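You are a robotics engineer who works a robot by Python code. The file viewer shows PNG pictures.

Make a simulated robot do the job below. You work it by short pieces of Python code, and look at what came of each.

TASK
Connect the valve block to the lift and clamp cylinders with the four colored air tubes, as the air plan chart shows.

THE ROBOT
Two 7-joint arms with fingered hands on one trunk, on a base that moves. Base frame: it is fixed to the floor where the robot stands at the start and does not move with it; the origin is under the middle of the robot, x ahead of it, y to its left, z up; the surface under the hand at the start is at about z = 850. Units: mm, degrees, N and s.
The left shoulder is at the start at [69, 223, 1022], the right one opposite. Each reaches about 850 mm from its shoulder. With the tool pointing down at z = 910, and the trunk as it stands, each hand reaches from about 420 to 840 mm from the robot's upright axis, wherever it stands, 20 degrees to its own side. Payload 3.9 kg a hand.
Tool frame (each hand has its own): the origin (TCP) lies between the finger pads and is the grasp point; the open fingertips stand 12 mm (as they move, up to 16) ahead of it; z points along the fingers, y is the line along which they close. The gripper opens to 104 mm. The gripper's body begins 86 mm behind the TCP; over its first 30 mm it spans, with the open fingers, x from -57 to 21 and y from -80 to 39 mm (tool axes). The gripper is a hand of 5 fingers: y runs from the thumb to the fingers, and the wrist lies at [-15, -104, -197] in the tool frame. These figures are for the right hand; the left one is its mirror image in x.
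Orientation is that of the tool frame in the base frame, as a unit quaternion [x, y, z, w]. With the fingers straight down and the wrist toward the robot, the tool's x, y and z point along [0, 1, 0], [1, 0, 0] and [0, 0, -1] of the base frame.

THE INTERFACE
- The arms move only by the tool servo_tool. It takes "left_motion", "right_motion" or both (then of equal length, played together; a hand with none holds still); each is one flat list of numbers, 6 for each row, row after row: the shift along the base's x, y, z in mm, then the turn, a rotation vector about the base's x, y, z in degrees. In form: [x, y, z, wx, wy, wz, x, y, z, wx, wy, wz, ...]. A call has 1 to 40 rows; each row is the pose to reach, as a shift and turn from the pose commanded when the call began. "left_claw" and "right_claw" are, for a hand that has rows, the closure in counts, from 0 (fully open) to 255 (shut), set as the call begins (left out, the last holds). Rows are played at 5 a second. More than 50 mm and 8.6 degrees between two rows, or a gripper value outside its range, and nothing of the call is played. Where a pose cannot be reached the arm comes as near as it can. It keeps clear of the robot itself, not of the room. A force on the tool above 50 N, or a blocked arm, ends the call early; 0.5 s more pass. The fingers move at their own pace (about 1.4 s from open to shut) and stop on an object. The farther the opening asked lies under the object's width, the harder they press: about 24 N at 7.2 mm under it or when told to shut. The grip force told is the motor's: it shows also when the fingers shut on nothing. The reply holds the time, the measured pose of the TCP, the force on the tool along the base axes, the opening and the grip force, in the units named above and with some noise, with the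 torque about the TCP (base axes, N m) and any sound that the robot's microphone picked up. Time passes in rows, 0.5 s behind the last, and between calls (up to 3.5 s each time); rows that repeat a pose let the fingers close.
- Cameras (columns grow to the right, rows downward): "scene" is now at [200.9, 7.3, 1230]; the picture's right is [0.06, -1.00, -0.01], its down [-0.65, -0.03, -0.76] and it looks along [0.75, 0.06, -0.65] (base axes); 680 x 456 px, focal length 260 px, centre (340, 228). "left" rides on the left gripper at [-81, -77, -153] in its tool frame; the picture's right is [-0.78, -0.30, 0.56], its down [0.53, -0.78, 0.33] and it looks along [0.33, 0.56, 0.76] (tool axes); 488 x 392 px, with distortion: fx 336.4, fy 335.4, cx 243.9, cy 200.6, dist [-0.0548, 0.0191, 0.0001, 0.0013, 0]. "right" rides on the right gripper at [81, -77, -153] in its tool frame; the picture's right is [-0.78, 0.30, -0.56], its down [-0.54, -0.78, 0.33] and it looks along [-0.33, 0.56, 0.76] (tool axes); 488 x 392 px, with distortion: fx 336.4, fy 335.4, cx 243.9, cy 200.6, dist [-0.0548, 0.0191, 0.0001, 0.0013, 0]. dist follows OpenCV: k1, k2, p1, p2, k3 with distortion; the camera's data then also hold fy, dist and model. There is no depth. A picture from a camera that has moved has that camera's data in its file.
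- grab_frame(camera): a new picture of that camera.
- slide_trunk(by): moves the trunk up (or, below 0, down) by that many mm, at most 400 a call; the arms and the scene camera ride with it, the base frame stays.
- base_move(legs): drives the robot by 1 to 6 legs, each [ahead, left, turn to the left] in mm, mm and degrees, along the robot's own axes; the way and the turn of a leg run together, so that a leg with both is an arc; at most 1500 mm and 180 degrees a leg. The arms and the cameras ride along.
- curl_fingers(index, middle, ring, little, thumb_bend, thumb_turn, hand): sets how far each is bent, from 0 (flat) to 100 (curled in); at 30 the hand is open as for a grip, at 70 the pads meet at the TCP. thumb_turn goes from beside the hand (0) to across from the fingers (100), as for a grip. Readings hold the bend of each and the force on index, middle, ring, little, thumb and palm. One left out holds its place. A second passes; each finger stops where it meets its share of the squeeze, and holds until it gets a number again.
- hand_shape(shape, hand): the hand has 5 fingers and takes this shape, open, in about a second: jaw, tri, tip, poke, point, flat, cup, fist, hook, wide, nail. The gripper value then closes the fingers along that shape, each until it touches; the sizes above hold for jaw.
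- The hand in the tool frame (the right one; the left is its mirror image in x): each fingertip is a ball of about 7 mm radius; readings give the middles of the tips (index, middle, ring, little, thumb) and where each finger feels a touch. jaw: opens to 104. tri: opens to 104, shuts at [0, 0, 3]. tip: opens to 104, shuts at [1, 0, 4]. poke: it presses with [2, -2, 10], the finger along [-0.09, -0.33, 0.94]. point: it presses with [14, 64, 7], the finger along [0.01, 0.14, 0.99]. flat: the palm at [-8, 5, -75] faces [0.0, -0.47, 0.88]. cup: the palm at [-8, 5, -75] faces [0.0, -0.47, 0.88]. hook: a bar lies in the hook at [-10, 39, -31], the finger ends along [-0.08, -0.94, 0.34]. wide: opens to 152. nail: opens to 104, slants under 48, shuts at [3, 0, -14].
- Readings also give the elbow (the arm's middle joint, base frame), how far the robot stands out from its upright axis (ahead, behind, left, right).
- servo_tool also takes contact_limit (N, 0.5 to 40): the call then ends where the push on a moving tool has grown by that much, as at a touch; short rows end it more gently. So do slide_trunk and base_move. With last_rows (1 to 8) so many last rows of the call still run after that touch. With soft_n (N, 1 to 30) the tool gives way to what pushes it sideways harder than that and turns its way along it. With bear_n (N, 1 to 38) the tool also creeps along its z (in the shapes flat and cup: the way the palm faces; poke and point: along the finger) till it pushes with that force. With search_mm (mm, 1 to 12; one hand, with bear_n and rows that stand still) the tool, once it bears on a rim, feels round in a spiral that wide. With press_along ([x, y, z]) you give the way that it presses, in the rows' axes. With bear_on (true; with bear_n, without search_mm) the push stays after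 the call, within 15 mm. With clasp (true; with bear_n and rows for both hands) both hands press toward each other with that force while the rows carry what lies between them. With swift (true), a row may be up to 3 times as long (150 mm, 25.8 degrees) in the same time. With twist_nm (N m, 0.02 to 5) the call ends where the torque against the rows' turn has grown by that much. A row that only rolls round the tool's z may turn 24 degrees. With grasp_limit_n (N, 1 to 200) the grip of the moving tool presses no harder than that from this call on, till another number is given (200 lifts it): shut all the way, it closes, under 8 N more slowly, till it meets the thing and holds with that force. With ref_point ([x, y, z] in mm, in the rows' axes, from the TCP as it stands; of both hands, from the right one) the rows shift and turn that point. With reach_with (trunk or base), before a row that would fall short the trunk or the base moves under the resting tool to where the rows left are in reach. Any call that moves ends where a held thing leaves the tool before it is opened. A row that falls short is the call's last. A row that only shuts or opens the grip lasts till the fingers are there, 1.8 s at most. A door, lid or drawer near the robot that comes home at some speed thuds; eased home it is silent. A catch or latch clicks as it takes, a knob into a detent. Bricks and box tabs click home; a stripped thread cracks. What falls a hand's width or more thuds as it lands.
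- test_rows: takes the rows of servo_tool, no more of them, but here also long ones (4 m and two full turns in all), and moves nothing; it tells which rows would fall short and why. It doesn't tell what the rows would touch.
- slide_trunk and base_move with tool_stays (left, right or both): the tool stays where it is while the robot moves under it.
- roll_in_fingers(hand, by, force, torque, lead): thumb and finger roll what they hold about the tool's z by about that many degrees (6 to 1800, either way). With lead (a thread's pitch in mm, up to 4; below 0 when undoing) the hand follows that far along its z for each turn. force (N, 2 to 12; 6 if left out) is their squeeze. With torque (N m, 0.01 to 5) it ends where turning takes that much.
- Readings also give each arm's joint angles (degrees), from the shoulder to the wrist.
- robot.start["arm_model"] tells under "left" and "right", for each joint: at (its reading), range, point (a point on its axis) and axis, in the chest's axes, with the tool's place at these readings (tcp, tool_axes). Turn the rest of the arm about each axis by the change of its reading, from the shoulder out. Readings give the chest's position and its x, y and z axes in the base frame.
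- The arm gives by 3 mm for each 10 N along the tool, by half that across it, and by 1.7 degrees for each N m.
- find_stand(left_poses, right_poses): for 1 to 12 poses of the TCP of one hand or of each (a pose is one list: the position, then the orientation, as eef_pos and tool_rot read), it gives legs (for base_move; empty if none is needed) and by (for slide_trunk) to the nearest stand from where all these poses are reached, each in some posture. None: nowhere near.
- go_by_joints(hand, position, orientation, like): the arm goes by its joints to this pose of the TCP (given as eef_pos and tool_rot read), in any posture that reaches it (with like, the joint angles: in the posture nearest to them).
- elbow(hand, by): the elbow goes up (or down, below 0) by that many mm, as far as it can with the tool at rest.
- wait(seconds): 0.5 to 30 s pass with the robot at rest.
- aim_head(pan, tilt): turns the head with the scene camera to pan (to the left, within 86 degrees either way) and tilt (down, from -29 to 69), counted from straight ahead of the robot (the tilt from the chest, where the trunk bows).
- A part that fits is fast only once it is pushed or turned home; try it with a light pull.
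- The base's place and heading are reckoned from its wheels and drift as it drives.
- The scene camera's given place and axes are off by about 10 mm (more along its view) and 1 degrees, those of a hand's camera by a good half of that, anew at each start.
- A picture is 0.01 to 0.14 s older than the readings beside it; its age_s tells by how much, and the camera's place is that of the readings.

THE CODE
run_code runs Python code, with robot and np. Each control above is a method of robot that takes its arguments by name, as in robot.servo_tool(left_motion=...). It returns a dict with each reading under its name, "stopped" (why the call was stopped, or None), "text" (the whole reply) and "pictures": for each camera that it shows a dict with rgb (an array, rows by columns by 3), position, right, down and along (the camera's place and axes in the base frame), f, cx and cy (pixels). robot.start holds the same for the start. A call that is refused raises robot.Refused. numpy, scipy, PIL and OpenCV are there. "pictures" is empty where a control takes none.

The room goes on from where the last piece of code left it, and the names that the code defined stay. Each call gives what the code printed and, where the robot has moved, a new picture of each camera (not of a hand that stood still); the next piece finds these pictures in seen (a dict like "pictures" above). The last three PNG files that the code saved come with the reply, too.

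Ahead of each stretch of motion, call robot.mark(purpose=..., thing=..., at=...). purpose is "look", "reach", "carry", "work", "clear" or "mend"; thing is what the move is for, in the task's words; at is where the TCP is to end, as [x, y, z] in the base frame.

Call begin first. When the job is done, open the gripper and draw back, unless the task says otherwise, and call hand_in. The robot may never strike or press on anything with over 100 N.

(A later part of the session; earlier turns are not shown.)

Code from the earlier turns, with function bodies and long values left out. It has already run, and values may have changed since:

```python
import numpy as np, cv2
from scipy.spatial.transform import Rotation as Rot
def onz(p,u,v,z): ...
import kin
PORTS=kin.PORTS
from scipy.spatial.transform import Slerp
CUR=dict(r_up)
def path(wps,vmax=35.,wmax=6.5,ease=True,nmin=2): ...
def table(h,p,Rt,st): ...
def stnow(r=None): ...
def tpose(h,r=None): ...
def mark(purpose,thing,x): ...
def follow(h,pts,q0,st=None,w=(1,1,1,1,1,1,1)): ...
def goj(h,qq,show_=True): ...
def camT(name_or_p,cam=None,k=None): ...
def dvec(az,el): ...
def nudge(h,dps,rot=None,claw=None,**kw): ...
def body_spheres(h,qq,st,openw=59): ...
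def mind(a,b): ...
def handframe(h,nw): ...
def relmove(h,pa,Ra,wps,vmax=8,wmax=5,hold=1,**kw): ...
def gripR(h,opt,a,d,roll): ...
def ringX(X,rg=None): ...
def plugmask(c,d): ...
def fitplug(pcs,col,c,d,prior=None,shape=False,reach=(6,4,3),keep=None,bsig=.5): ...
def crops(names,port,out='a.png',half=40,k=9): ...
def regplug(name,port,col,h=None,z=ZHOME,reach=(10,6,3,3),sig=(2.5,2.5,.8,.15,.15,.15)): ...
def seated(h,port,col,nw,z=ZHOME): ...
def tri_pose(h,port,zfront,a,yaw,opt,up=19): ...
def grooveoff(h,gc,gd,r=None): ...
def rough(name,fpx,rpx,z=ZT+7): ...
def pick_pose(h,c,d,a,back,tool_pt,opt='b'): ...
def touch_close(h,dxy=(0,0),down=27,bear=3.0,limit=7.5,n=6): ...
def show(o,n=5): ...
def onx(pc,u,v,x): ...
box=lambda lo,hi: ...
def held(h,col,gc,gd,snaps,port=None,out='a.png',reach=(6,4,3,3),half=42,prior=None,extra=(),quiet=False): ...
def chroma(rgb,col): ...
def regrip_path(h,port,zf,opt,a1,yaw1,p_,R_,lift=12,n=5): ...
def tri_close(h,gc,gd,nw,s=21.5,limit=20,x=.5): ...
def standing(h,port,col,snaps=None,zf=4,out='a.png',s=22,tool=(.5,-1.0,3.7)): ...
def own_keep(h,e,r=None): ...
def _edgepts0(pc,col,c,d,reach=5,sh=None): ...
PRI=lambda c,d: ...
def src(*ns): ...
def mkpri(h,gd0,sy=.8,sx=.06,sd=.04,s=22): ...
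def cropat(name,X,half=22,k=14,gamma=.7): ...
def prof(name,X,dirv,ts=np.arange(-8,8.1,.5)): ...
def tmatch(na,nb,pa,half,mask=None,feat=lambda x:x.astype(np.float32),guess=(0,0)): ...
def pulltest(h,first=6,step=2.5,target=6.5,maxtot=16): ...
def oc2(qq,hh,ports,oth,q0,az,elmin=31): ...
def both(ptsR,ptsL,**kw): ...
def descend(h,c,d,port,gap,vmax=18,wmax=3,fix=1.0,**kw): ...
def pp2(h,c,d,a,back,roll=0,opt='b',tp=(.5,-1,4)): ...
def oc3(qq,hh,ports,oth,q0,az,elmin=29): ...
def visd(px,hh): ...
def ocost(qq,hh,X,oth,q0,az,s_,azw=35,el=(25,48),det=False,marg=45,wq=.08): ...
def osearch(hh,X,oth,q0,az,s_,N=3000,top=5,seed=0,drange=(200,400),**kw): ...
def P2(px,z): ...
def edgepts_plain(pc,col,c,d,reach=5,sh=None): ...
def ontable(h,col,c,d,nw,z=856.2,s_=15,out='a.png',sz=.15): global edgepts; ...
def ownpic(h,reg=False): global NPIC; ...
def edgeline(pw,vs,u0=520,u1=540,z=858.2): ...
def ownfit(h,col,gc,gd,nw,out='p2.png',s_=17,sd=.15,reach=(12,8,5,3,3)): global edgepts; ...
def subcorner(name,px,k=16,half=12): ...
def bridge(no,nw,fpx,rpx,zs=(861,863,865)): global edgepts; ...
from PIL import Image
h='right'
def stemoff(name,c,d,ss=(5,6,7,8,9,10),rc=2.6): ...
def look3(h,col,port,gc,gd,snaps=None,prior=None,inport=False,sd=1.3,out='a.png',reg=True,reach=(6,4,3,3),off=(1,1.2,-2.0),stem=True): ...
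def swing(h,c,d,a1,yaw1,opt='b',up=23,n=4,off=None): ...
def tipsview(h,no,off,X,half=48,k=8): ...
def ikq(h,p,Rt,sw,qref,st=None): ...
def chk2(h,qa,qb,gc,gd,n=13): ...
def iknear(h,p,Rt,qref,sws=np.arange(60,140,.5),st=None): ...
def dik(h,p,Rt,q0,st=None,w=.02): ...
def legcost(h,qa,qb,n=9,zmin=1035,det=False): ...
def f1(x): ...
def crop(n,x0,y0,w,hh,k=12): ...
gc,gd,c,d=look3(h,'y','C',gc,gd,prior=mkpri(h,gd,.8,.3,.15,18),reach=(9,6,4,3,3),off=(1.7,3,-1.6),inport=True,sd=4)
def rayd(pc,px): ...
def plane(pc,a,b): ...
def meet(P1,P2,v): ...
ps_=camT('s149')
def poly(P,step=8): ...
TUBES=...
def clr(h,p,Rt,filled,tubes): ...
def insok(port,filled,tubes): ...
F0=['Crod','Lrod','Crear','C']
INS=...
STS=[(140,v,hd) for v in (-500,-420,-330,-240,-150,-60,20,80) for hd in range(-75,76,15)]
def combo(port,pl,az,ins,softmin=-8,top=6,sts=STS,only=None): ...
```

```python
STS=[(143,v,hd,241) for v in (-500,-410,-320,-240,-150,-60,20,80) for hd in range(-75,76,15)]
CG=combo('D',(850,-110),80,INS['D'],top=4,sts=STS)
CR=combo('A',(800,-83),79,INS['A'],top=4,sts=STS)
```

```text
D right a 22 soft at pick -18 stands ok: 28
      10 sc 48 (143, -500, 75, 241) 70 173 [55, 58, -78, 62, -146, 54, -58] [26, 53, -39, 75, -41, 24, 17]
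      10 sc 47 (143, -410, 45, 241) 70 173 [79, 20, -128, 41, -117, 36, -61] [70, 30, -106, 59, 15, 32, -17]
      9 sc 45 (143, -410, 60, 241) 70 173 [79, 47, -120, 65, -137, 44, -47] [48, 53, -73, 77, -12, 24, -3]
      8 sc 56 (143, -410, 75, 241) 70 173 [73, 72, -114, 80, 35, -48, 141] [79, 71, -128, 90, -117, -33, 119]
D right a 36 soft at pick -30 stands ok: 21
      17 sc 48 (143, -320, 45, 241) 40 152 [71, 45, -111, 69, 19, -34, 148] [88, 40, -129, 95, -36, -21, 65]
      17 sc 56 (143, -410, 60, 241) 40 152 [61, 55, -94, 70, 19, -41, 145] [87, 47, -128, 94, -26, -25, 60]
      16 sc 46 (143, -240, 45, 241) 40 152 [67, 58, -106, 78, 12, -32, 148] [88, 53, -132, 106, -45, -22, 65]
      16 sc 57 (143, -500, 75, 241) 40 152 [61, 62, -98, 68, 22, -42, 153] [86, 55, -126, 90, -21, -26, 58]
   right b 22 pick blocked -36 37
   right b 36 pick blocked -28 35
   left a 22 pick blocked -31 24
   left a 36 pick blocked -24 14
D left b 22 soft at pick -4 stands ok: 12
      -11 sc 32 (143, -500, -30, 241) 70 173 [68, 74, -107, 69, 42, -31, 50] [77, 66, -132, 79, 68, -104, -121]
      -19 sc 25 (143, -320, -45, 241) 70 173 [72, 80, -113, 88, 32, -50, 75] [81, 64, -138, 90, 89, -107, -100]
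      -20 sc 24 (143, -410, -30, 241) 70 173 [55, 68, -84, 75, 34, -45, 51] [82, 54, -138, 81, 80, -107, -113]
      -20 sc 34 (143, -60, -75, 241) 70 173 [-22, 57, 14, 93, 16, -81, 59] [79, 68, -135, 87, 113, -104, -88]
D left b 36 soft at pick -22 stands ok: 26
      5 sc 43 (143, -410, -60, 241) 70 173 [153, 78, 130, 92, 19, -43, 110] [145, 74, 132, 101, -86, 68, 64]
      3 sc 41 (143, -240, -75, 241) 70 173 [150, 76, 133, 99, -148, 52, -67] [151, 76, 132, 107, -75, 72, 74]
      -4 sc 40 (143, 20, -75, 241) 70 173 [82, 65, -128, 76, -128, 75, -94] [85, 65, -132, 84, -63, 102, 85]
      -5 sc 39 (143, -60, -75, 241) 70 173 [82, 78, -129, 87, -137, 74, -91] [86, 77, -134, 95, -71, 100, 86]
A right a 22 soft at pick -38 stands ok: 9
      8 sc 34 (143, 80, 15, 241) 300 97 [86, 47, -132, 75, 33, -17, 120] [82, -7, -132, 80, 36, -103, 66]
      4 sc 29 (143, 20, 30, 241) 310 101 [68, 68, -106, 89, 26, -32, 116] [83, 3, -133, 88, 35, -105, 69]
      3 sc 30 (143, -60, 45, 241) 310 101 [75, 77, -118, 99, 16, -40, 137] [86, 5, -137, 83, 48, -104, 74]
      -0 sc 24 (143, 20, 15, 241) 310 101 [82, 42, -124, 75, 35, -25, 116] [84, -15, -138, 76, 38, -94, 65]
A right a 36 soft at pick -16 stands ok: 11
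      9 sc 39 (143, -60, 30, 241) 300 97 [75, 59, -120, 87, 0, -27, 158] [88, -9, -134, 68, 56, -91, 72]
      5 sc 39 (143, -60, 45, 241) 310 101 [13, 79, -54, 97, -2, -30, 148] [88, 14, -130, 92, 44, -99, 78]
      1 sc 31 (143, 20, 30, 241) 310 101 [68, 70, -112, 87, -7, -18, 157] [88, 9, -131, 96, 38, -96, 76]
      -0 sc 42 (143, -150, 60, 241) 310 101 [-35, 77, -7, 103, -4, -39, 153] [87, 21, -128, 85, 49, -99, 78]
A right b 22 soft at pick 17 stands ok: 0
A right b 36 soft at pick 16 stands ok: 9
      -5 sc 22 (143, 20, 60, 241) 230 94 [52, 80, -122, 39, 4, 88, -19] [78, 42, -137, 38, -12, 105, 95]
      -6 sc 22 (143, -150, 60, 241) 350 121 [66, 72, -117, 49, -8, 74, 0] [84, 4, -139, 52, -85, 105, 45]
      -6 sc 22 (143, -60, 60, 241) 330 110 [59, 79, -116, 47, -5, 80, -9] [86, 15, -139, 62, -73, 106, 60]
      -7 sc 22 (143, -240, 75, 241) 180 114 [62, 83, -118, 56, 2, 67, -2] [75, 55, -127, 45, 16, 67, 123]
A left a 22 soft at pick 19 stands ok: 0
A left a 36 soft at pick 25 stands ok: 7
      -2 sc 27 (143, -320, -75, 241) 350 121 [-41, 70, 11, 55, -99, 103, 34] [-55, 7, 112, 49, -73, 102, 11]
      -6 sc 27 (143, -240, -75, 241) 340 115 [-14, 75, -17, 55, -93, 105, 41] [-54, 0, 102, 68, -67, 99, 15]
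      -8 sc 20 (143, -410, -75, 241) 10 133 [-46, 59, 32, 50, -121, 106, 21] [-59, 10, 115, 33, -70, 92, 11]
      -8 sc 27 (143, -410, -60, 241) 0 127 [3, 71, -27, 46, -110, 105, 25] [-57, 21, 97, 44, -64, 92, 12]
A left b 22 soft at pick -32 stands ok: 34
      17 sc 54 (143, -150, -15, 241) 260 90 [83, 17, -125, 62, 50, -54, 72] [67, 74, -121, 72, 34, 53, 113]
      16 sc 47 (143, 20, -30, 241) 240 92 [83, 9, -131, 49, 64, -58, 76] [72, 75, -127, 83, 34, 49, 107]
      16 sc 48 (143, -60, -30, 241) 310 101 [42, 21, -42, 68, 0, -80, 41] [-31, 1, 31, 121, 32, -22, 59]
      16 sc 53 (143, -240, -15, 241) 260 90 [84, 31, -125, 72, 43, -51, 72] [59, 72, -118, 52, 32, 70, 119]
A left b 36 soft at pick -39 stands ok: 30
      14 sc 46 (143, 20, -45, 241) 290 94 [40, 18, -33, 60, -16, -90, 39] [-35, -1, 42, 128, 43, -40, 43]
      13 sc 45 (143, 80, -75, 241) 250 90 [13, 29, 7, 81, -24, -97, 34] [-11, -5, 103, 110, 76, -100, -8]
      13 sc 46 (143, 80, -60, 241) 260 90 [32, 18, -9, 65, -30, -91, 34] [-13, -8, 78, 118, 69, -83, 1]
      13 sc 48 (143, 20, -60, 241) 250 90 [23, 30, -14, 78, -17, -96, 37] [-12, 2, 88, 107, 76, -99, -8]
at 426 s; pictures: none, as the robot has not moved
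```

```python
CBL=combo('B',(812,243),95,INS['B'],top=4,sts=STS)
CBR=combo('Lrear',(796,-299),-95,INS['Lrear'],top=4,sts=STS)
```

```text
B right a 22 soft at pick 71 stands ok: 6
      4 sc 26 (143, 20, 30, 241) 300 93 [76, 18, -115, 48, 56, -28, 97] [87, 3, -138, 89, 47, -106, 78]
      4 sc 25 (143, -240, 75, 241) 290 91 [74, 44, -115, 46, 56, -35, 115] [83, 18, -139, 58, 74, -106, 74]
      3 sc 25 (143, -60, 45, 241) 310 95 [76, 29, -113, 53, -131, 33, -71] [87, 11, -139, 93, -134, 107, -100]
      1 sc 23 (143, -150, 60, 241) 310 95 [74, 37, -110, 52, 48, -36, 113] [86, 17, -137, 87, 51, -107, 79]
B right a 36 soft at pick 26 stands ok: 14
      15 sc 40 (143, -240, 75, 241) 290 91 [66, 51, -102, 53, -150, 28, -42] [88, 27, -133, 72, -110, 102, -95]
      14 sc 38 (143, -60, 45, 241) 280 90 [72, 34, -112, 57, 28, -22, 134] [90, 10, -134, 78, 70, -102, 89]
      14 sc 38 (143, -150, 60, 241) 290 91 [65, 43, -98, 57, 27, -28, 131] [90, 19, -134, 80, 68, -101, 88]
      7 sc 32 (143, 20, 45, 241) 270 90 [65, 49, -99, 71, 20, -24, 129] [91, 20, -136, 89, 74, -104, 98]
   right b 22 pick blocked -19 37
   right b 36 pick blocked -23 29
   left a 22 pick blocked -22 21
   left a 36 pick blocked -25 14
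B left b 22 soft at pick 56 stands ok: 0
B left b 36 soft at pick 50 stands ok: 30
      23 sc 51 (143, -150, -45, 241) 310 95 [-23, 50, 24, 85, 4, -69, 31] [-43, -3, 50, 127, 35, -32, 61]
      23 sc 52 (143, -240, -45, 241) 320 98 [-33, 52, 33, 77, 11, -56, 27] [-42, -6, 62, 122, 42, -33, 57]
      23 sc 47 (143, -320, -45, 241) 320 98 [-39, 55, 37, 64, 19, -44, 21] [-46, 1, 69, 110, 65, -31, 41]
      23 sc 51 (143, 20, -30, 241) 300 93 [24, 21, -2, 74, -26, -80, 19] [-18, -6, 18, 126, 8, -46, 58]
   right a 22 pick blocked -6 15
   right a 36 pick blocked -9 4
Lrear right b 22 soft at pick -23 stands ok: 22
      20 sc 44 (143, -500, 75, 241) 90 90 [27, 52, -31, 74, 18, -99, 77] [-7, 15, 20, 102, 1, -29, 93]
      20 sc 49 (143, -500, 60, 241) 90 90 [55, 37, -65, 56, 26, -92, 78] [7, 18, -1, 92, -5, -28, 100]
      20 sc 48 (143, -410, 75, 241) 90 90 [12, 69, -32, 90, 32, -93, 89] [-26, 23, 23, 111, -1, -24, 109]
      18 sc 49 (143, -410, 45, 241) 90 90 [70, 31, -97, 58, 43, -83, 84] [12, 27, -20, 93, -1, -25, 109]
Lrear right b 36 soft at pick -29 stands ok: 30
      18 sc 45 (143, -410, 60, 241) 80 90 [68, 45, -100, 64, 48, -93, 84] [22, 61, -52, 109, -10, -62, 157]
      17 sc 49 (143, -500, 75, 241) 80 90 [58, 53, -83, 60, 43, -97, 82] [4, 58, -26, 107, -10, -66, 153]
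      16 sc 46 (143, -410, 75, 241) 80 90 [39, 67, -66, 79, 39, -99, 85] [-25, 41, 9, 118, -13, -56, 133]
      15 sc 51 (143, -320, 60, 241) 150 107 [79, 57, -121, 81, 53, -86, 93] [79, 75, -124, 74, 15, 44, 121]
Lrear left a 22 soft at pick -28 stands ok: 22
      21 sc 47 (143, 80, -75, 241) 350 123 [16, 35, 2, 77, 8, -62, 73] [-19, 75, -27, 121, -35, -63, 37]
      21 sc 47 (143, 20, -60, 241) 350 123 [27, 35, -20, 74, 13, -59, 76] [8, 71, -51, 119, -35, -55, 31]
      21 sc 47 (143, 80, -60, 241) 350 123 [36, 23, -15, 60, 4, -57, 69] [16, 61, -50, 113, -28, -53, 19]
      20 sc 46 (143, -60, -45, 241) 350 123 [44, 39, -55, 72, 25, -51, 85] [26, 69, -68, 117, -37, -44, 31]
Lrear left a 36 soft at pick -34 stands ok: 25
      22 sc 46 (143, 20, -60, 241) 350 123 [18, 27, -1, 76, 13, -47, 67] [-5, 70, -27, 121, -10, -45, 17]
      22 sc 46 (143, 80, -75, 241) 350 123 [10, 25, 19, 79, 9, -49, 63] [-36, 66, 4, 123, -12, -49, 20]
      21 sc 46 (143, -60, -45, 241) 350 123 [27, 31, -25, 73, 23, -41, 71] [17, 70, -49, 118, -6, -35, 11]
      21 sc 46 (143, 80, -60, 241) 350 123 [29, 24, -10, 64, 10, -44, 72] [18, 64, -45, 114, -5, -49, 13]
   left b 22 pick blocked -3 15
   left b 36 pick blocked -7 15
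at 426 s; pictures: none, as the robot has not moved
```

```python
po=camT('o149');p2=camT('o125')
c,d,sh,E,info=fitplug([po,p2],'g',np.array([942,-60,855.]),dvec(60,0),prior=lambda c,d:[(c[2]-853)/4,d[2]/.15],reach=(7,5,3,3));print(c,d,np.degrees(np.arctan2(d[1],d[0])),info)
cG,dG=c,d
for px in ((342,40),(350,20),(357,2)): print(onz(po,*px,852.5))
for px in ((284,180),(300,187),(315,195),(327,203)): print('scene',onz(camT('s149'),*px,852.5))
np.set_printoptions(precision=1,suppress=True,linewidth=170)
st=stnow();q0=np.array(CUR[h+'_joint angles'])
for az,pl in ((58,(900,-128)),(80,(848,-105)),(80,(856,-50))):
    p,Rp=pp2(h,np.array([*pl,859.]),dvec(az,0),36,0,0,'a');t_=table(h,p,Rp,st);print(az,pl,np.round(clr(h,p,Rp,F0,[TUBES['y']])))
    for i,sw in enumerate(kin.SW):
        for br in (0,1):
            if t_[0][i,br]>12: print('   ',sw,br,t_[0][i,br].round(),t_[1][i,br])
```

```text
[952.39 -67.1  851.89] [ 0.63  0.77 -0.1 ] 50.715307127751224 [(34, -0.35, 0.18), (67, -0.42, 0.1)]
[ 904.62 -109.02  852.5 ]
[ 893.48 -131.68  852.5 ]
[ 884.46 -151.43  852.5 ]
scene [ 922.2 -117.1  852.5]
scene [ 887.33 -177.11  852.5 ]
scene [ 849.45 -231.23  852.5 ]
scene [ 813.5  -272.78  852.5 ]
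58 (900, -128) [ 17.  14. -23.]
    97.5 0 21.0 [ 63.7  35.9 -92.6  53.   24.1 -49.8 144.3]
    97.5 1 21.0 [  63.7   35.9  -92.6   53.  -155.9   49.8  -35.7]
    105.0 0 31.0 [  67.7   35.5 -101.6   53.    28.1  -48.2  148.4]
    105.0 1 31.0 [  67.7   35.5 -101.6   53.  -151.9   48.2  -31.6]
    112.5 0 40.0 [  71.4   34.6 -110.6   53.    32.   -46.5  152.5]
    112.5 1 40.0 [  71.4   34.6 -110.6   53.  -148.    46.5  -27.5]
    120.0 0 47.0 [  75.    33.2 -119.3   53.    35.8  -44.6  156.5]
    120.0 1 48.0 [  75.    33.2 -119.3   53.  -144.2   44.6  -23.5]
    127.5 0 35.0 [  78.1   31.5 -127.8   53.    39.6  -42.4  160.5]
    127.5 1 52.0 [  78.1   31.5 -127.8   53.  -140.4   42.4  -19.5]
    135.0 0 23.0 [  80.9   29.3 -136.    53.    43.3  -40.2  164.4]
    135.0 1 33.0 [  80.9   29.3 -136.    53.  -136.7   40.2  -15.6]
80 (848, -105) [ 53.  14. -28.]
    90.0 0 18.0 [ 56.1  43.  -81.2  65.4  18.8 -38.7 127.4]
    97.5 0 29.0 [ 61.5  43.2 -91.2  65.4  20.  -37.3 133.8]
    105.0 0 38.0 [  66.8   42.8 -101.3   65.4   20.9  -35.8  140.4]
    105.0 1 15.0 [  66.8   42.8 -101.3   65.4 -159.1   35.8  -39.6]
    112.5 0 48.0 [  71.8   41.7 -111.1   65.4   21.5  -34.3  147.2]
    112.5 1 17.0 [  71.8   41.7 -111.1   65.4 -158.5   34.3  -32.8]
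    120.0 0 53.0 [  76.5   40.  -120.5   65.4   21.9  -32.8  154.3]
    120.0 1 18.0 [  76.5   40.  -120.5   65.4 -158.1   32.8  -25.7]
    127.5 0 31.0 [  80.6   37.8 -129.5   65.4   21.8  -31.2  161.6]
    127.5 1 18.0 [  80.6   37.8 -129.5   65.4 -158.2   31.2  -18.4]
    135.0 1 16.0 [  84.1   35.1 -138.    65.4 -158.6   29.7  -10.6]
80 (856, -50) [ 45.  14. -25.]
    97.5 0 19.0 [ 64.7  32.6 -94.1  51.3  26.  -34.4 130.1]
    97.5 1 19.0 [  64.7   32.6  -94.1   51.3 -154.    34.4  -49.9]
    105.0 0 29.0 [  68.4   32.1 -102.8   51.3   28.2  -32.9  135.5]
    105.0 1 29.0 [  68.4   32.1 -102.8   51.3 -151.8   32.9  -44.5]
    112.5 0 38.0 [  71.9   31.2 -111.5   51.3   30.2  -31.2  141. ]
    112.5 1 38.0 [  71.9   31.2 -111.5   51.3 -149.8   31.2  -39. ]
    120.0 0 46.0 [  75.1   29.8 -120.    51.3   32.   -29.5  146.7]
    120.0 1 46.0 [  75.1   29.8 -120.    51.3 -148.    29.5  -33.3]
    127.5 0 46.0 [  78.1   28.1 -128.2   51.3   33.5  -27.7  152.6]
    127.5 1 46.0 [  78.1   28.1 -128.2   51.3 -146.5   27.7  -27.4]
    135.0 0 32.0 [  80.7   26.  -136.2   51.3   34.7  -25.8  158.8]
    135.0 1 32.0 [  80.7   26.  -136.2   51.3 -145.3   25.8  -21.2]
at 426 s; pictures: none, as the robot has not moved
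```

```python
pg,Rg=pp2(h,np.array([900,-140,859.]),dvec(58,0),36,0,0,'a');pH=pg+[-14,-8,75]
for sw in (108,118):
    qH=ikq(h,pH,Rg,sw,[75,40,-112,60,25,-48,148]);print(qH)
    T_=chk2(h,q0,qH,gc,gd,11);soft=[clr(h,*kin.fk(h,q0*(1-t)+qH*t,st)[3:],F0,list(TUBES.values()))[2] for t in np.linspace(0,1,11)]
    print(np.c_[T_[:,[0,1,2,3,4,5,6,9,10,11]],soft,[mind(body_spheres(h,q0*(1-t)+qH*t,st,25),body_spheres('left',CUR['left_joint angles'],st)) for t in np.linspace(0,1,11)]])
```

```text
[  79.7   45.6 -108.9   73.    32.5  -56.7  149.8]
[[   0.   619.9  -21.8 1030.   629.8 -207.  1068.6  123.6   72.6  134.    55.6   99.9]
 [  10.   650.5  -14.8 1024.2  615.1 -195.3 1069.7  118.8   96.4  130.5   57.2   86.8]
 [  20.   680.3  -12.2 1017.6  605.2 -176.7 1074.2  114.    94.9  131.7   38.5   76.1]
 [  30.   709.4  -13.7 1010.3  603.3 -153.6 1081.5  109.2   90.7  123.4   30.6   72.7]
 [  40.   737.9  -19.  1002.3  611.5 -129.1 1090.6  104.5   96.4  114.5   21.5   89.3]
 [  50.   766.   -28.3  993.4  630.4 -106.9 1099.9   99.9  113.5  106.8   13.6  119.2]
 [  60.   793.6  -42.   983.8  659.1  -90.8 1108.    95.   110.8  101.5   20.   157.4]
 [  70.   820.3  -60.7  973.2  694.9  -83.8 1113.4   89.3   89.3   99.1   25.2  171.3]
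 [  80.   845.3  -84.9  961.7  734.4  -88.  1115.3   83.6   60.   100.6   38.8  183.2]
 [  90.   867.5 -115.   949.5  773.2 -104.  1113.5   78.1   40.1  106.7   35.3  208.6]
 [ 100.   885.4 -150.8  936.9  807.2 -130.7 1108.3   72.6   30.7   88.7   25.5  243.9]]
[  86.9   43.1 -122.2   73.    36.8  -53.2  156. ]
[[   0.   619.9  -21.8 1030.   629.8 -207.  1068.6  123.6   72.6  134.    55.6   99.9]
 [  10.   650.5  -18.4 1020.8  615.1 -198.  1069.6  120.1   97.5  130.9   57.    90.7]
 [  20.   679.9  -18.7 1011.4  605.2 -181.1 1074.   116.7   94.9  125.7   38.1   82. ]
 [  30.   708.1  -22.1 1001.8  603.5 -158.8 1081.   113.2   91.   114.2   28.5   78.9]
 [  40.   735.7  -28.5  992.2  612.  -134.4 1089.2  109.7   97.2  103.9   15.1   95.3]
 [  50.   762.9  -37.9  982.8  631.4 -111.8 1097.5  106.3  114.8   95.6    3.7  123.9]
 [  60.   789.9  -50.8  973.3  660.5  -95.  1104.6  102.8  111.5   90.8   12.   163.5]
 [  70.   816.5  -68.   964.   696.6  -87.3 1109.4   99.3   91.    90.1   19.   173.4]
 [  80.   842.1  -90.2  954.6  736.   -90.5 1111.6   95.6   61.7   94.3   35.2  184.3]
 [  90.   865.5 -117.7  945.5  774.2 -105.4 1111.1   91.3   41.3  102.8   33.2  209.4]
 [ 100.   885.4 -150.8  936.9  807.2 -130.7 1108.3   86.9   30.7   88.7   25.5  243.9]]
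at 426 s; pictures: none, as the robot has not moved
```

```python
np.set_printoptions(precision=2,suppress=True,linewidth=170)
pH=pg+[-16,-8,100];qH=ikq(h,pH,Rg,108,[75,40,-112,60,25,-48,148]);print(qH,chk2(h,q0,qH,gc,gd,11)[:,3])
mark('reach','green tube just behind its overhanging plug',pg)
r=goj(h,qH)
```

```text
[  83.44   47.01 -110.26   76.28   34.61  -58.62  148.66] [1029.97 1026.69 1022.65 1017.86 1012.33 1006.03  998.89  990.83  981.86  972.12  961.95]
t 429.2 stopped: None | trunk [-391.0, 0.0] chest [ 126.71 -343.89 1277.5 ]
right T [ 883.02 -151.97  961.6 ] F(t) [-0.09  0.04 -0.4 ] Tq [0.03, 0.0, -0.02] w 32.5 gf 0.2 ff [0.1, 0.0, 0.0, 0.0, 0.1, 0.0] 
    q [78.6, 48.1, -102.1, 76.7, 32.3, -61.0, 144.9] sw 102 clear 75
at 429 s; pictures: scene, right
```

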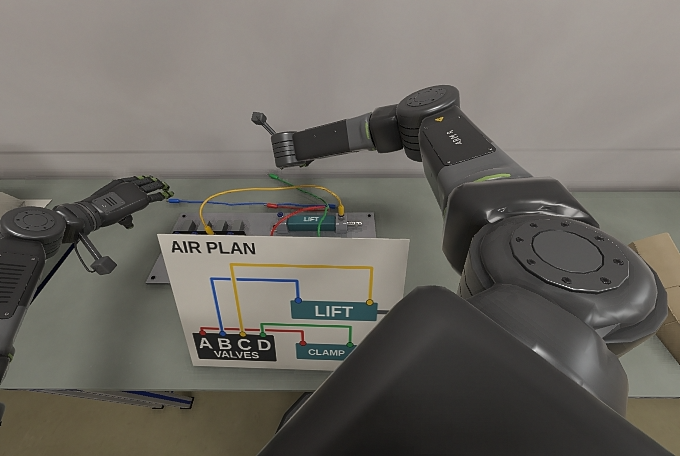

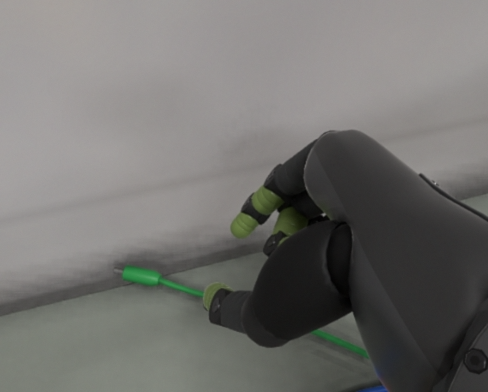

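```python
nw=ownpic(h);pw=camT(nw);im=(255*(pw['rgb']/255.)**.7).astype(np.uint8);Image.fromarray(im[180:392,60:400]).resize((1360,848),Image.LANCZOS).save('b.png')
c,d,sh,E,info=fitplug([pw,camT('o149'),camT('o125')],'g',cG,dG,prior=lambda c,d:[(c[2]-853)/4,d[2]/.15],reach=(9,6,4,3));print(c,d,np.degrees(np.arctan2(d[1],d[0])),info);cG,dG=c,d
for px in ((162,281),(180,287),(200,294),(316,332),(340,342),(365,354)): print('tube',onz(pw,*px,853))
for px in ((0,316),(100,291),(200,267),(260,252)): print('edge',onz(pw,*px,849.2))
g=pw['rgb'].astype(float).mean(-1);S_=[]
for x in (10,60,120,180,240):
    y0=int(221-.19*x);col=g[y0-10:y0+11,x-4:x+5].mean(1);S_.append((x,y0-10+int(np.argmin(col-np.linspace(col[0],col[-1],21)))))
print(S_);Pw=plane(pw,S_[0],S_[-1]);print('stripe',meet(Pw,plane(po,(269,20),(222,250)),-100),meet(Pw,plane(ps_,(60,152),(400,150)),-100))
```

```text
[946.66 -64.82 854.49] [ 0.47  0.88 -0.03] 62.01412251107834 [(66, -0.46, 0.07), (33, -0.32, 0.27), (67, -0.39, 0.11)]
tube [930.36 -95.81 853.  ]
tube [ 920.87 -110.43  853.  ]
tube [ 910.26 -126.2   853.  ]
tube [ 854.72 -211.15  853.  ]
tube [ 842.33 -226.85  853.  ]
tube [ 828.67 -242.22  853.  ]
edge [934.54  44.47 849.2 ]
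edge [936.32 -40.58 849.2 ]
edge [ 936.97 -130.85  849.2 ]
edge [ 937.76 -188.43  849.2 ]
[(10, 219), (60, 208), (120, 195), (180, 182), (240, 170)]
stripe [ 961.24 -100.    943.35] [ 958.8  -100.    946.27]
at 429 s; pictures: b.png
```

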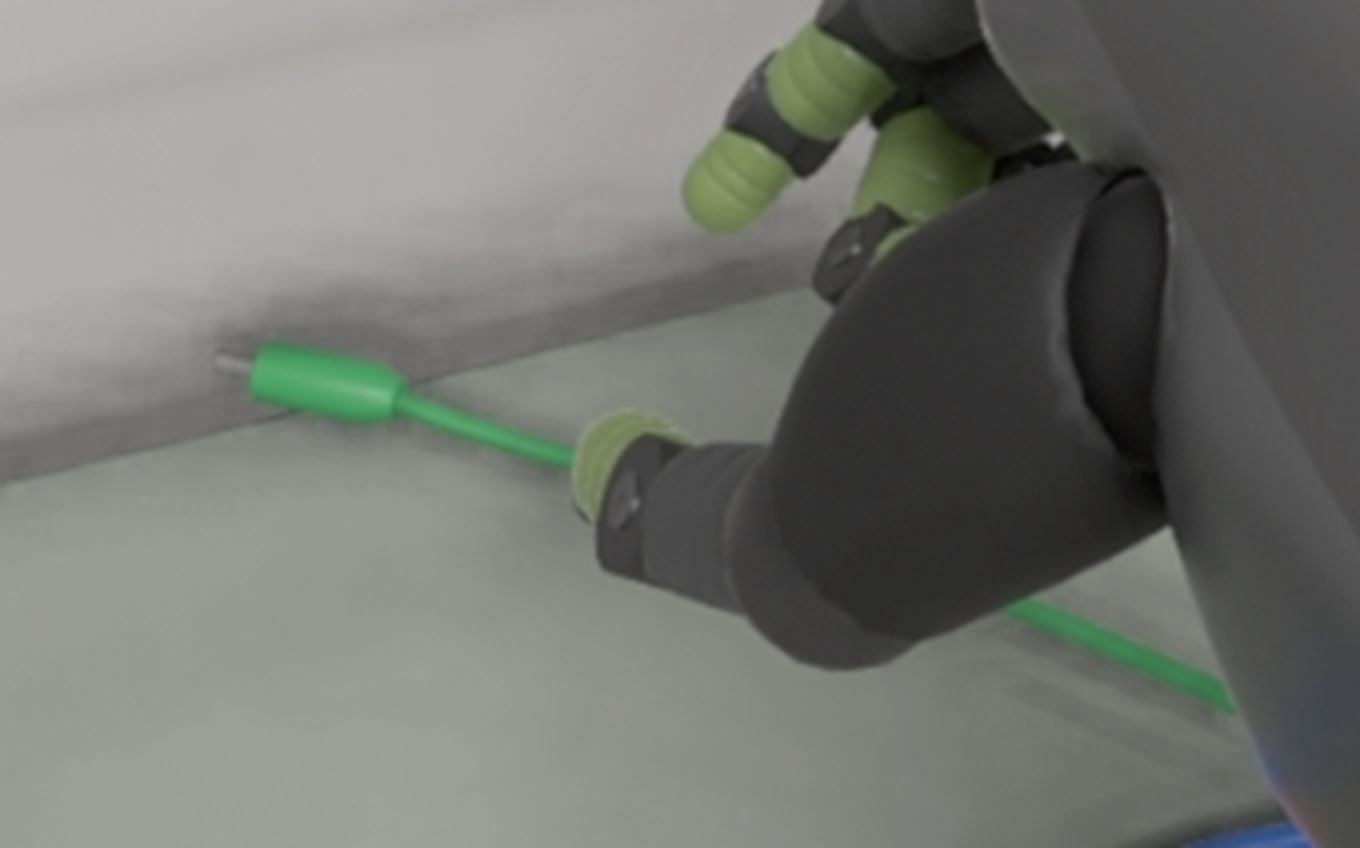

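```python
pg,Rg=pp2(h,np.array([907.5,-130.5,859.2]),dvec(58,0),36,0,0,'a');p_h,R_h=handframe(h,nw)
w=[(pg+[-2,-1,40],Rg),(pg+[0,0,9],Rg)];f=follow(h,path([(p_h,R_h)]+w,18,3),CUR[h+'_joint angles']);print(f[-1])
r=relmove(h,p_h,R_h,w,vmax=18,wmax=3,hold=0,claw=194)
nw=ownpic(h);pw=camT(nw);p_h,R_h=handframe(h,nw);f=np.array(CUR[h+'_fingertips']);print(p_h+R_h@f[0],p_h+R_h@f[4])
```

```text
[  68.99   35.96 -102.43   52.67   29.74  -47.64  147.05  105.71   35.12    9.22   22.88]
t 431.3 stopped: None | trunk [-391.0, 0.0] chest [ 126.63 -344.08 1277.2 ]
right T [ 903.93 -132.54  874.7 ] F(t) [0.36 0.06 0.4 ] Tq [0.01, 0.02, -0.01] w 26.3 gf 0.2 ff [0.0, 0.0, 0.1, 0.0, 0.0, 0.1] 
    q [70.3, 36.9, -104.6, 55.4, 29.8, -48.6, 149.2] sw 107 clear 39
  >> right joints allow a turn about the tool's z of : [50.0, -60.0]
[ 921.69 -138.95  869.66] [ 888.27 -119.78  870.75]
at 431 s; pictures: scene, right
```

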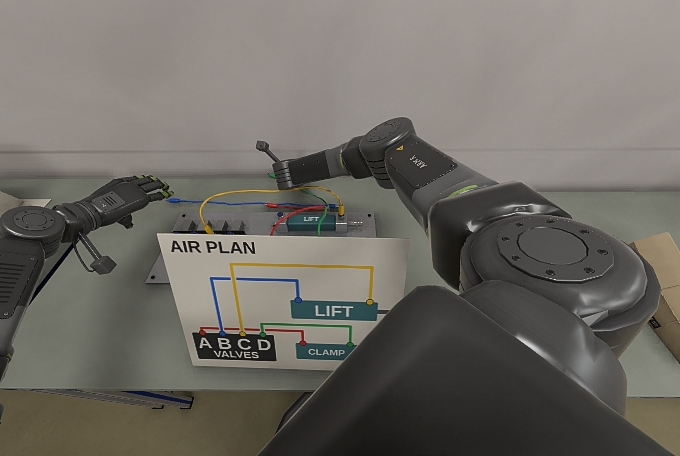

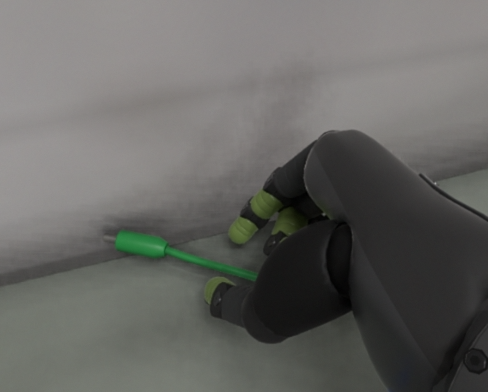

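```python
r=nudge(h,[[0,0,-z_] for z_ in (3,6,8,9.5,11,12.5,14,15.5)],claw=222,contact_limit=2.5)
if r['stopped']:
    p_,R_=tpose(h);tp=np.array([.5,-1,3.7]);pin=p_+R_@tp;w=[]
    for du,dv,az in ((-20,10,64),(-42,18,72),(-63,23,79)):
        Rn=gripR(h,'a',36,dvec(az,0),0);w.append((pin+[du,dv,0]-Rn@tp,Rn))
    mark('work','sweep the green plug back from the table edge',w[-1][0])
    print(follow(h,path([(p_,R_)]+w,8,2.5),CUR[h+'_joint angles'])[-1])
    r=relmove(h,p_,R_,w,vmax=8,wmax=2.5,hold=0,bear_n=2,press_along=[0,0,-1])
```

```text
t 433.4 stopped: stopped in row 8 (right hand): the force on the tool changed by as much as was asked; the commanded pose now lies on the row's line, as far along as the tool got | trunk [-391.0, 0.0] chest [ 126.49 -344.13 1277.2 ]
right T [ 905.94 -132.46  863.1 ] F(t) [0.96 0.67 1.7 ] Tq [0.02, 0.05, -0.01] w 13.3 gf 0.1 ff [0.1, 0.0, 0.0, 0.1, 1.8, 0.1] 
    q [68.8, 35.6, -104.0, 52.6, 29.2, -47.1, 149.3] sw 107 clear 34
  >> right_touch : [None, None, None, None, [-4.8, -16.5, 12.8]]
  >> right joints allow a turn about the tool's z of : [50.0, -60.0]
  >> stopped in row 8 (right hand) : the force on the tool changed by as much as was asked; the commanded pose now lies on the row's line, as far along as the tool got
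[  68.6    42.83 -104.51   67.01   20.64  -37.41  143.88  107.14   42.08   58.39   14.85]
t 436.1 stopped: None | trunk [-391.0, 0.0] chest [ 126.19 -344.32 1277.2 ]
right T [ 842.35 -109.78  863.4 ] F(t) [-0.75 -0.21  2.8 ] Tq [0.0, 0.04, 0.02] w 12.3 gf 0.1 ff [0.0, 0.0, 0.0, 0.0, 2.4, 0.1] 
    q [68.7, 43.4, -104.7, 68.3, 20.0, -38.0, 144.7] sw 107 clear 43
  >> right_touch : [None, None, None, None, [-6.0, -17.0, 10.7]]
  >> right joints allow a turn about the tool's z of : [80.0, -40.0]
at 436 s; pictures: scene, right
```

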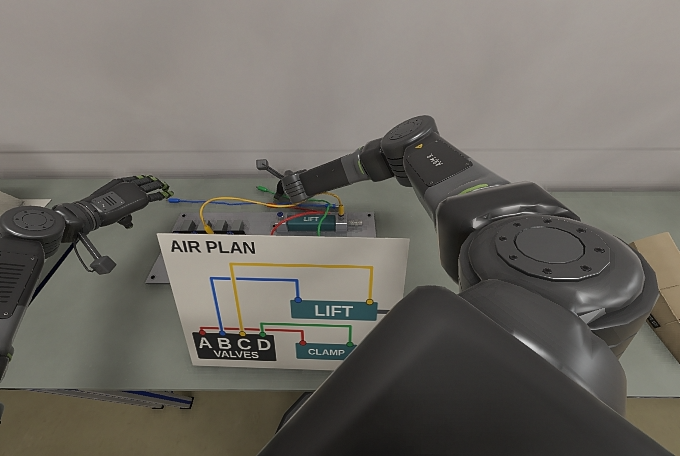

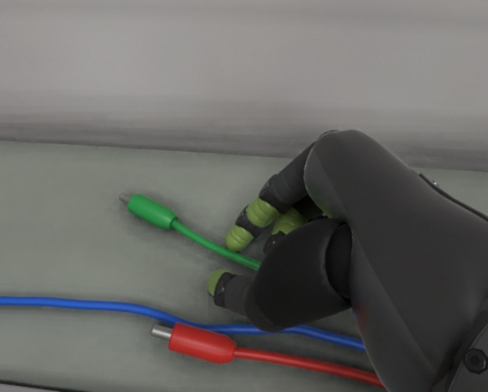

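```python
nw=ownpic(h);c,d=rough(nw,(131,202),(171,220));g2,d2,c,d=ontable(h,'g',c,d,nw);azG=np.degrees(np.arctan2(d[1],d[0]));print(azG)
cr,dr=rough(nw,(172,337),(232,350));_,_,cRL,dRL=ontable(h,'r',cr,dr,nw,out='b.png');print(np.degrees(np.arctan2(dRL[1],dRL[0])))
pw=camT(nw)
for px in ((0,301),(100,305),(150,313),(200,328),(300,330),(360,344)): print('blue',onz(pw,*px,852.3))
for px in ((300,361),(378,380)): print('red',onz(pw,*px,852.3))
print('plate edge',onz(pw,5,380,858.2),onz(pw,90,390,858.2))
ph,Rp=pp2(h,c,d,34,17,0,'a');print(ph,np.round(clr(h,ph+[0,0,3],Rp,F0,[TUBES['y']])),dik(h,ph,Rp,CUR[h+'_joint angles']))
```

```text
in hand [58.5  22.24 49.28] [0.775, 0.218, 0.593] [(66, -0.51, 0.05)] 
front [879.67 -37.96 855.93] dir [0.4, 0.916, -0.021] tilt 88.8 tcp(cam)-tcp(read) [ 0.92  1.16 -2.2 ]
outward of index 3.8, of thumb 4.0; pinch 77.1 behind the front
tips [ 857.04 -107.48  858.6 ] [ 828.3  -104.41  858.8 ] want [873.66 -51.71 855.93]
66.39780435358095
in hand [ 10.16 -48.17  13.95] [0.797, -0.048, 0.602] [(66, -0.28, 0.07)] 
front [799.13 -83.28 855.99] dir [0.144, 0.989, -0.016] tilt 89.1 tcp(cam)-tcp(read) [ 0.92  1.16 -2.2 ]
outward of index 2.5, of thumb 2.6; pinch 16.2 behind the front
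tips [ 857.04 -107.48  858.6 ] [ 828.3  -104.41  858.8 ] want [796.97 -98.13 855.99]
81.73030407424324
blue [806.66  20.24 852.3 ]
blue [811.42 -38.14 852.3 ]
blue [810.35 -67.23 852.3 ]
blue [805.54 -95.88 852.3 ]
blue [ 810.13 -148.6   852.3 ]
blue [ 806.04 -179.65  852.3 ]
red [ 794.76 -148.83  852.3 ]
red [ 789.7  -187.07  852.3 ]
plate edge [768.55  -7.38 858.2 ] [769.65 -50.27 858.2 ]
[872.72 -56.37 858.97] [ 37.  15. -24.] [  67.94   25.25 -100.98   42.35   32.49  -43.37  137.85]
at 436 s; pictures: a.png, b.png
```

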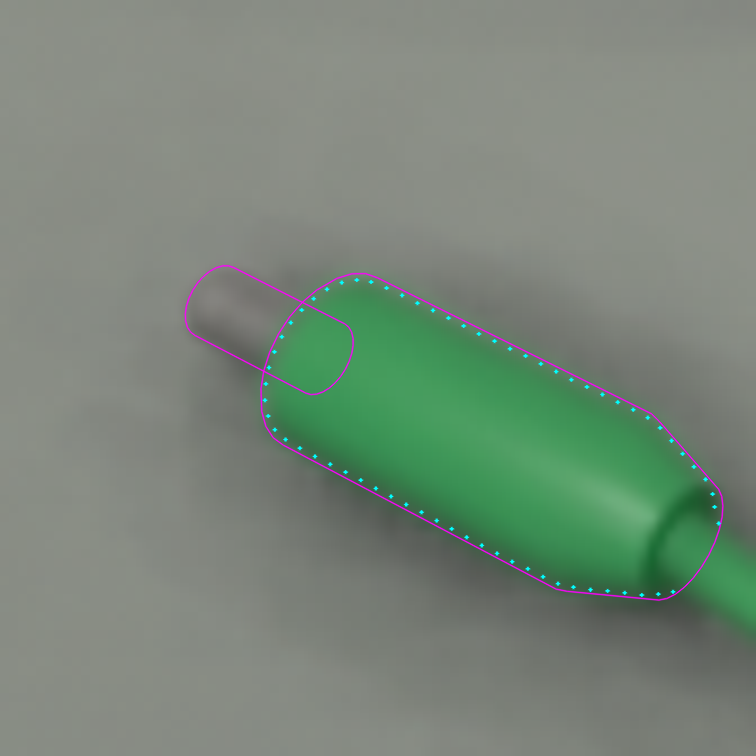

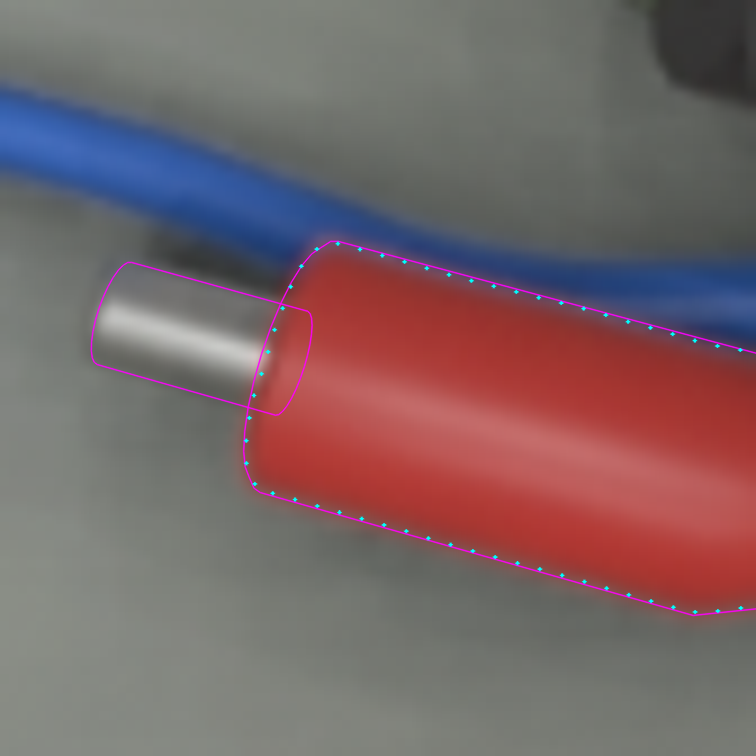

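```python
p_h,R_h=handframe(h,nw);tp=np.array([.5,-1,3.7]);pin=p_h+R_h@tp;print(pin)
Rn=gripR(h,'a',34,dvec(84,0),0);X1=np.array([812,-52,pin[2]])
w=[(pin+[-2,5,15]-R_h@tp,R_h),(X1+[4,-10,18]-Rn@tp,Rn),(X1+[0,0,7]-Rn@tp,Rn)]
f=follow(h,path([(p_h,R_h)]+w,14,3),CUR[h+'_joint angles']);print(f[-1],f[:,8:].min(0))
mark('reach','blue tube beside the red plug',X1-Rn@tp)
r=relmove(h,p_h,R_h,w,vmax=14,wmax=3,hold=0,claw=206)
nw=ownpic(h);pw=camT(nw);p_h,R_h=handframe(h,nw);f=np.array(CUR[h+'_fingertips']);print(p_h+R_h@f[0],p_h+R_h@f[4])
```

```text
[ 842.78 -105.89  858.51]
[  71.3    36.11 -106.76   64.69   25.66  -38.34  138.63  106.7    40.8    86.87   21.23] [40.8  59.34 18.25]
t 438.2 stopped: None | trunk [-391.0, 0.0] chest [ 126.53 -343.81 1276.7 ]
right T [811.41 -54.74 869.9 ] F(t) [ 0.54 -0.02 -0.4 ] Tq [0.01, 0.02, 0.0] w 17.6 gf 0.1 ff [0.0, 0.0, 0.0, 0.0, 0.0, 0.1] 
    q [71.1, 37.4, -105.7, 67.0, 24.9, -39.3, 138.5] sw 106 clear 41
  >> right joints allow a turn about the tool's z of : [70.0, -50.0]
[829.03 -53.18 865.23] [793.68 -50.93 866.68]
at 438 s; pictures: scene, right
```

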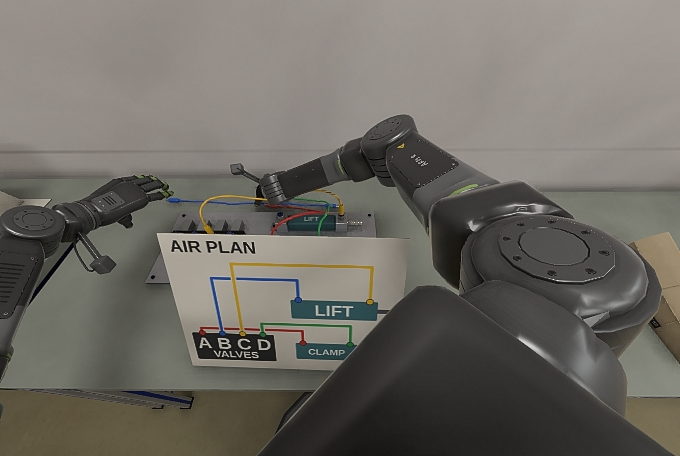

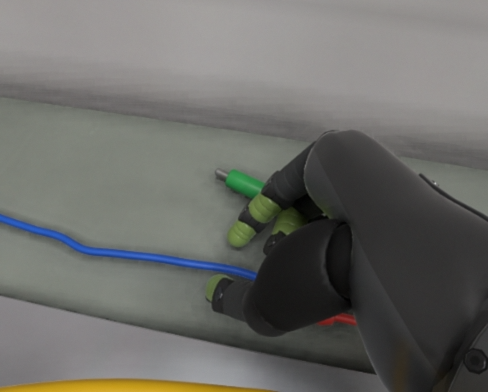

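```python
r=nudge(h,[[0,0,-z_] for z_ in (3,5,6.5,8,9.5,11)],claw=228,contact_limit=2.5)
if r['stopped']:
    mark('work','sweep the blue tube clear of the red plug',tpose(h)[0]+[28,0,0])
    r=nudge(h,[[u_,0,0] for u_ in (4,11,18,24,28)],bear_n=1.5,press_along=[0,0,-1])
    nw=ownpic(h);pw=camT(nw);g2,d2,c,d=ontable(h,'g',c,d,nw);print(np.degrees(np.arctan2(d[1],d[0])))
```

```text
t 440.1 stopped: stopped in row 6 (right hand): the force on the tool changed by as much as was asked; the commanded pose now lies on the row's line, as far along as the tool got | trunk [-390.0, 1.0] chest [ 126.31 -344.04 1276.7 ]
right T [812.26 -54.79 862.  ] F(t) [ 0.87 -0.5   1.9 ] Tq [0.03, -0.01, 0.01] w 11.8 gf 0.1 ff [0.0, 0.0, 0.0, 0.0, 2.0, 0.0] 
    q [70.0, 36.6, -105.2, 65.1, 24.3, -38.3, 138.6] sw 106 clear 37
  >> right_touch : [None, None, None, None, [-5.1, -15.0, 12.0]]
  >> right joints allow a turn about the tool's z of : [70.0, -40.0]
  >> stopped in row 6 (right hand) : the force on the tool changed by as much as was asked; the commanded pose now lies on the row's line, as far along as the tool got
t 441.6 stopped: None | trunk [-390.0, 1.0] chest [ 126.3  -343.82 1276.7 ]
right T [839.54 -55.33 864.3 ] F(t) [-0.55  0.25 -0.4 ] Tq [-0.02, 0.01, -0.01] w 12.4 gf 0.0 ff [0.0, 0.1, 0.0, 0.1, 0.6, 0.0] 
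    q [70.2, 34.8, -105.3, 57.5, 29.0, -33.1, 133.4] sw 107 clear 36
  >> right_touch : [None, None, None, None, [-6.7, -13.1, 11.3]]
  >> right joints allow a turn about the tool's z of : [60.0, -40.0]
in hand [13.9  37.56 16.64] [0.794, 0.231, 0.563] [(34, -0.4, 0.06)] 
front [879.13 -36.27 855.92] dir [0.327, 0.945, -0.021] tilt 88.8 tcp(cam)-tcp(read) [ 0.16  2.04 -2.3 ]
outward of index 4.1, of thumb 3.2; pinch 27.3 behind the front
tips [851.86 -51.22 859.83] [826.24 -51.17 858.94] want [874.23 -50.45 855.92]
70.93013872770467
at 442 s; pictures: scene, right, a.png
```

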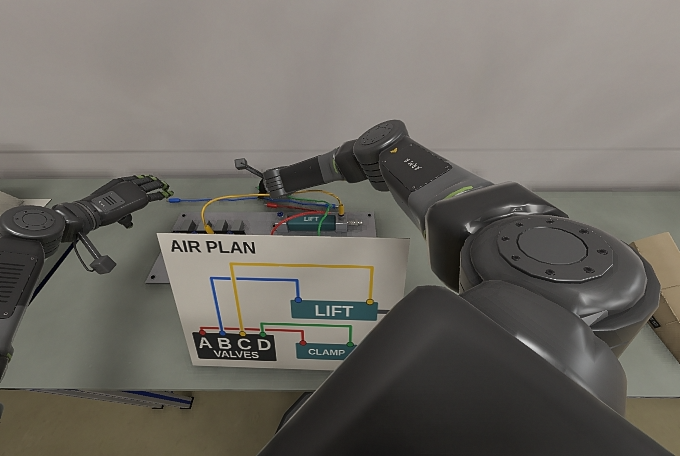

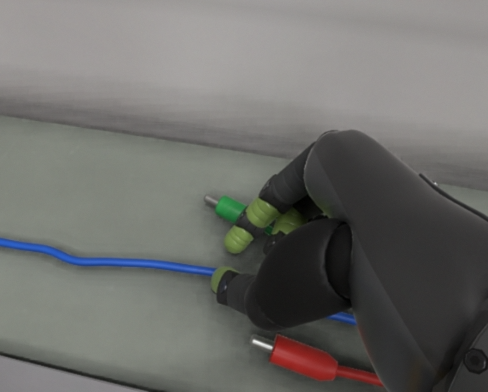

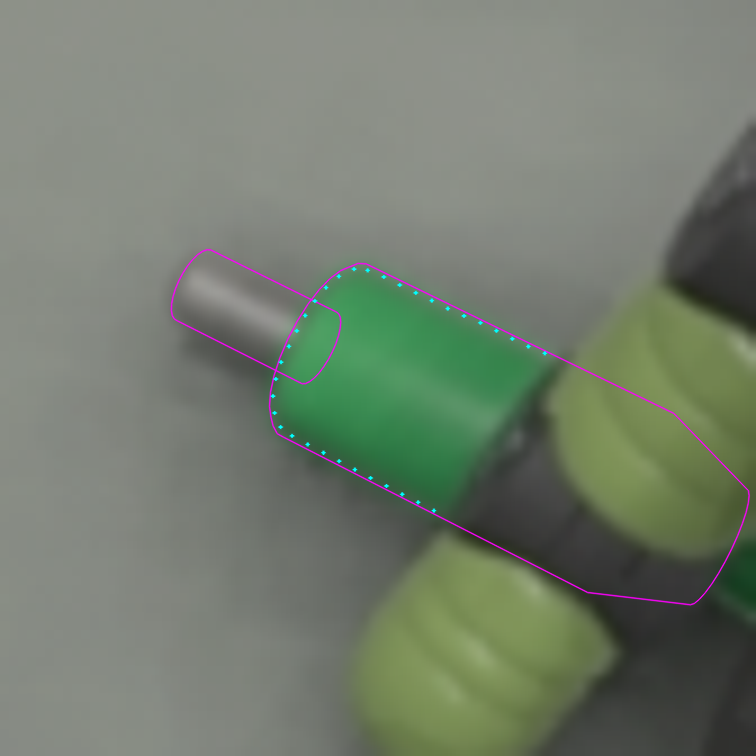

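```python
dG=dvec(70,0);ph,Rp=pp2(h,c,dG,35,17,0,'a');p_h,R_h=handframe(h,nw)
w=[(p_h+[1,0,12],R_h),((p_h+ph)/2+[0,0,23],Slerp([0,1],Rot.from_matrix([R_h,Rp]))(.6).as_matrix()),(ph+[0,0,22],Rp),(ph+[0,0,14],Rp)]
f=follow(h,path([(p_h,R_h)]+w,10,3),CUR[h+'_joint angles']);print(f[-1],f[:,8:].min(0))
mark('reach','green tube free plug',ph)
r=relmove(h,p_h,R_h,w,vmax=10,wmax=3,hold=0,claw=203)
nw=ownpic(h);g2,d2,c,d=ontable(h,'g',c,d,nw,s_=17);print(np.degrees(np.arctan2(d[1],d[0])))
```

```text
[  69.9    28.47 -102.72   47.1    32.43  -41.23  137.5   104.16   28.57   34.19   25.38] [28.57 34.17 19.27]
t 444.0 stopped: None | trunk [-390.0, 1.0] chest [ 126.52 -343.59 1276.7 ]
right T [873.63 -56.08 874.7 ] F(t) [ 0.11 -0.49  0.1 ] Tq [0.0, -0.01, 0.03] w 22.9 gf 0.1 ff [0.0, 0.0, 0.1, 0.1, 0.0, 0.1] 
    q [69.7, 29.5, -101.4, 49.0, 31.6, -42.6, 136.9] sw 103 clear 30
  >> right joints allow a turn about the tool's z of : [40.0, -50.0]
in hand [ 5.69 -1.12 24.82] [0.81, -0.017, 0.586] [(49, -0.45, 0.07)] 
front [879.76 -37.42 855.92] dir [0.325, 0.945, -0.021] tilt 88.8 tcp(cam)-tcp(read) [ 0.77  0.59 -1.61]
outward of index 12.8, of thumb 14.1; pinch 16.7 behind the front
tips [891.92 -58.5  869.07] [858.59 -48.05 870.43] want [874.23 -53.5  855.92]
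71.01002644045575
at 444 s; pictures: scene, right, a.png
```

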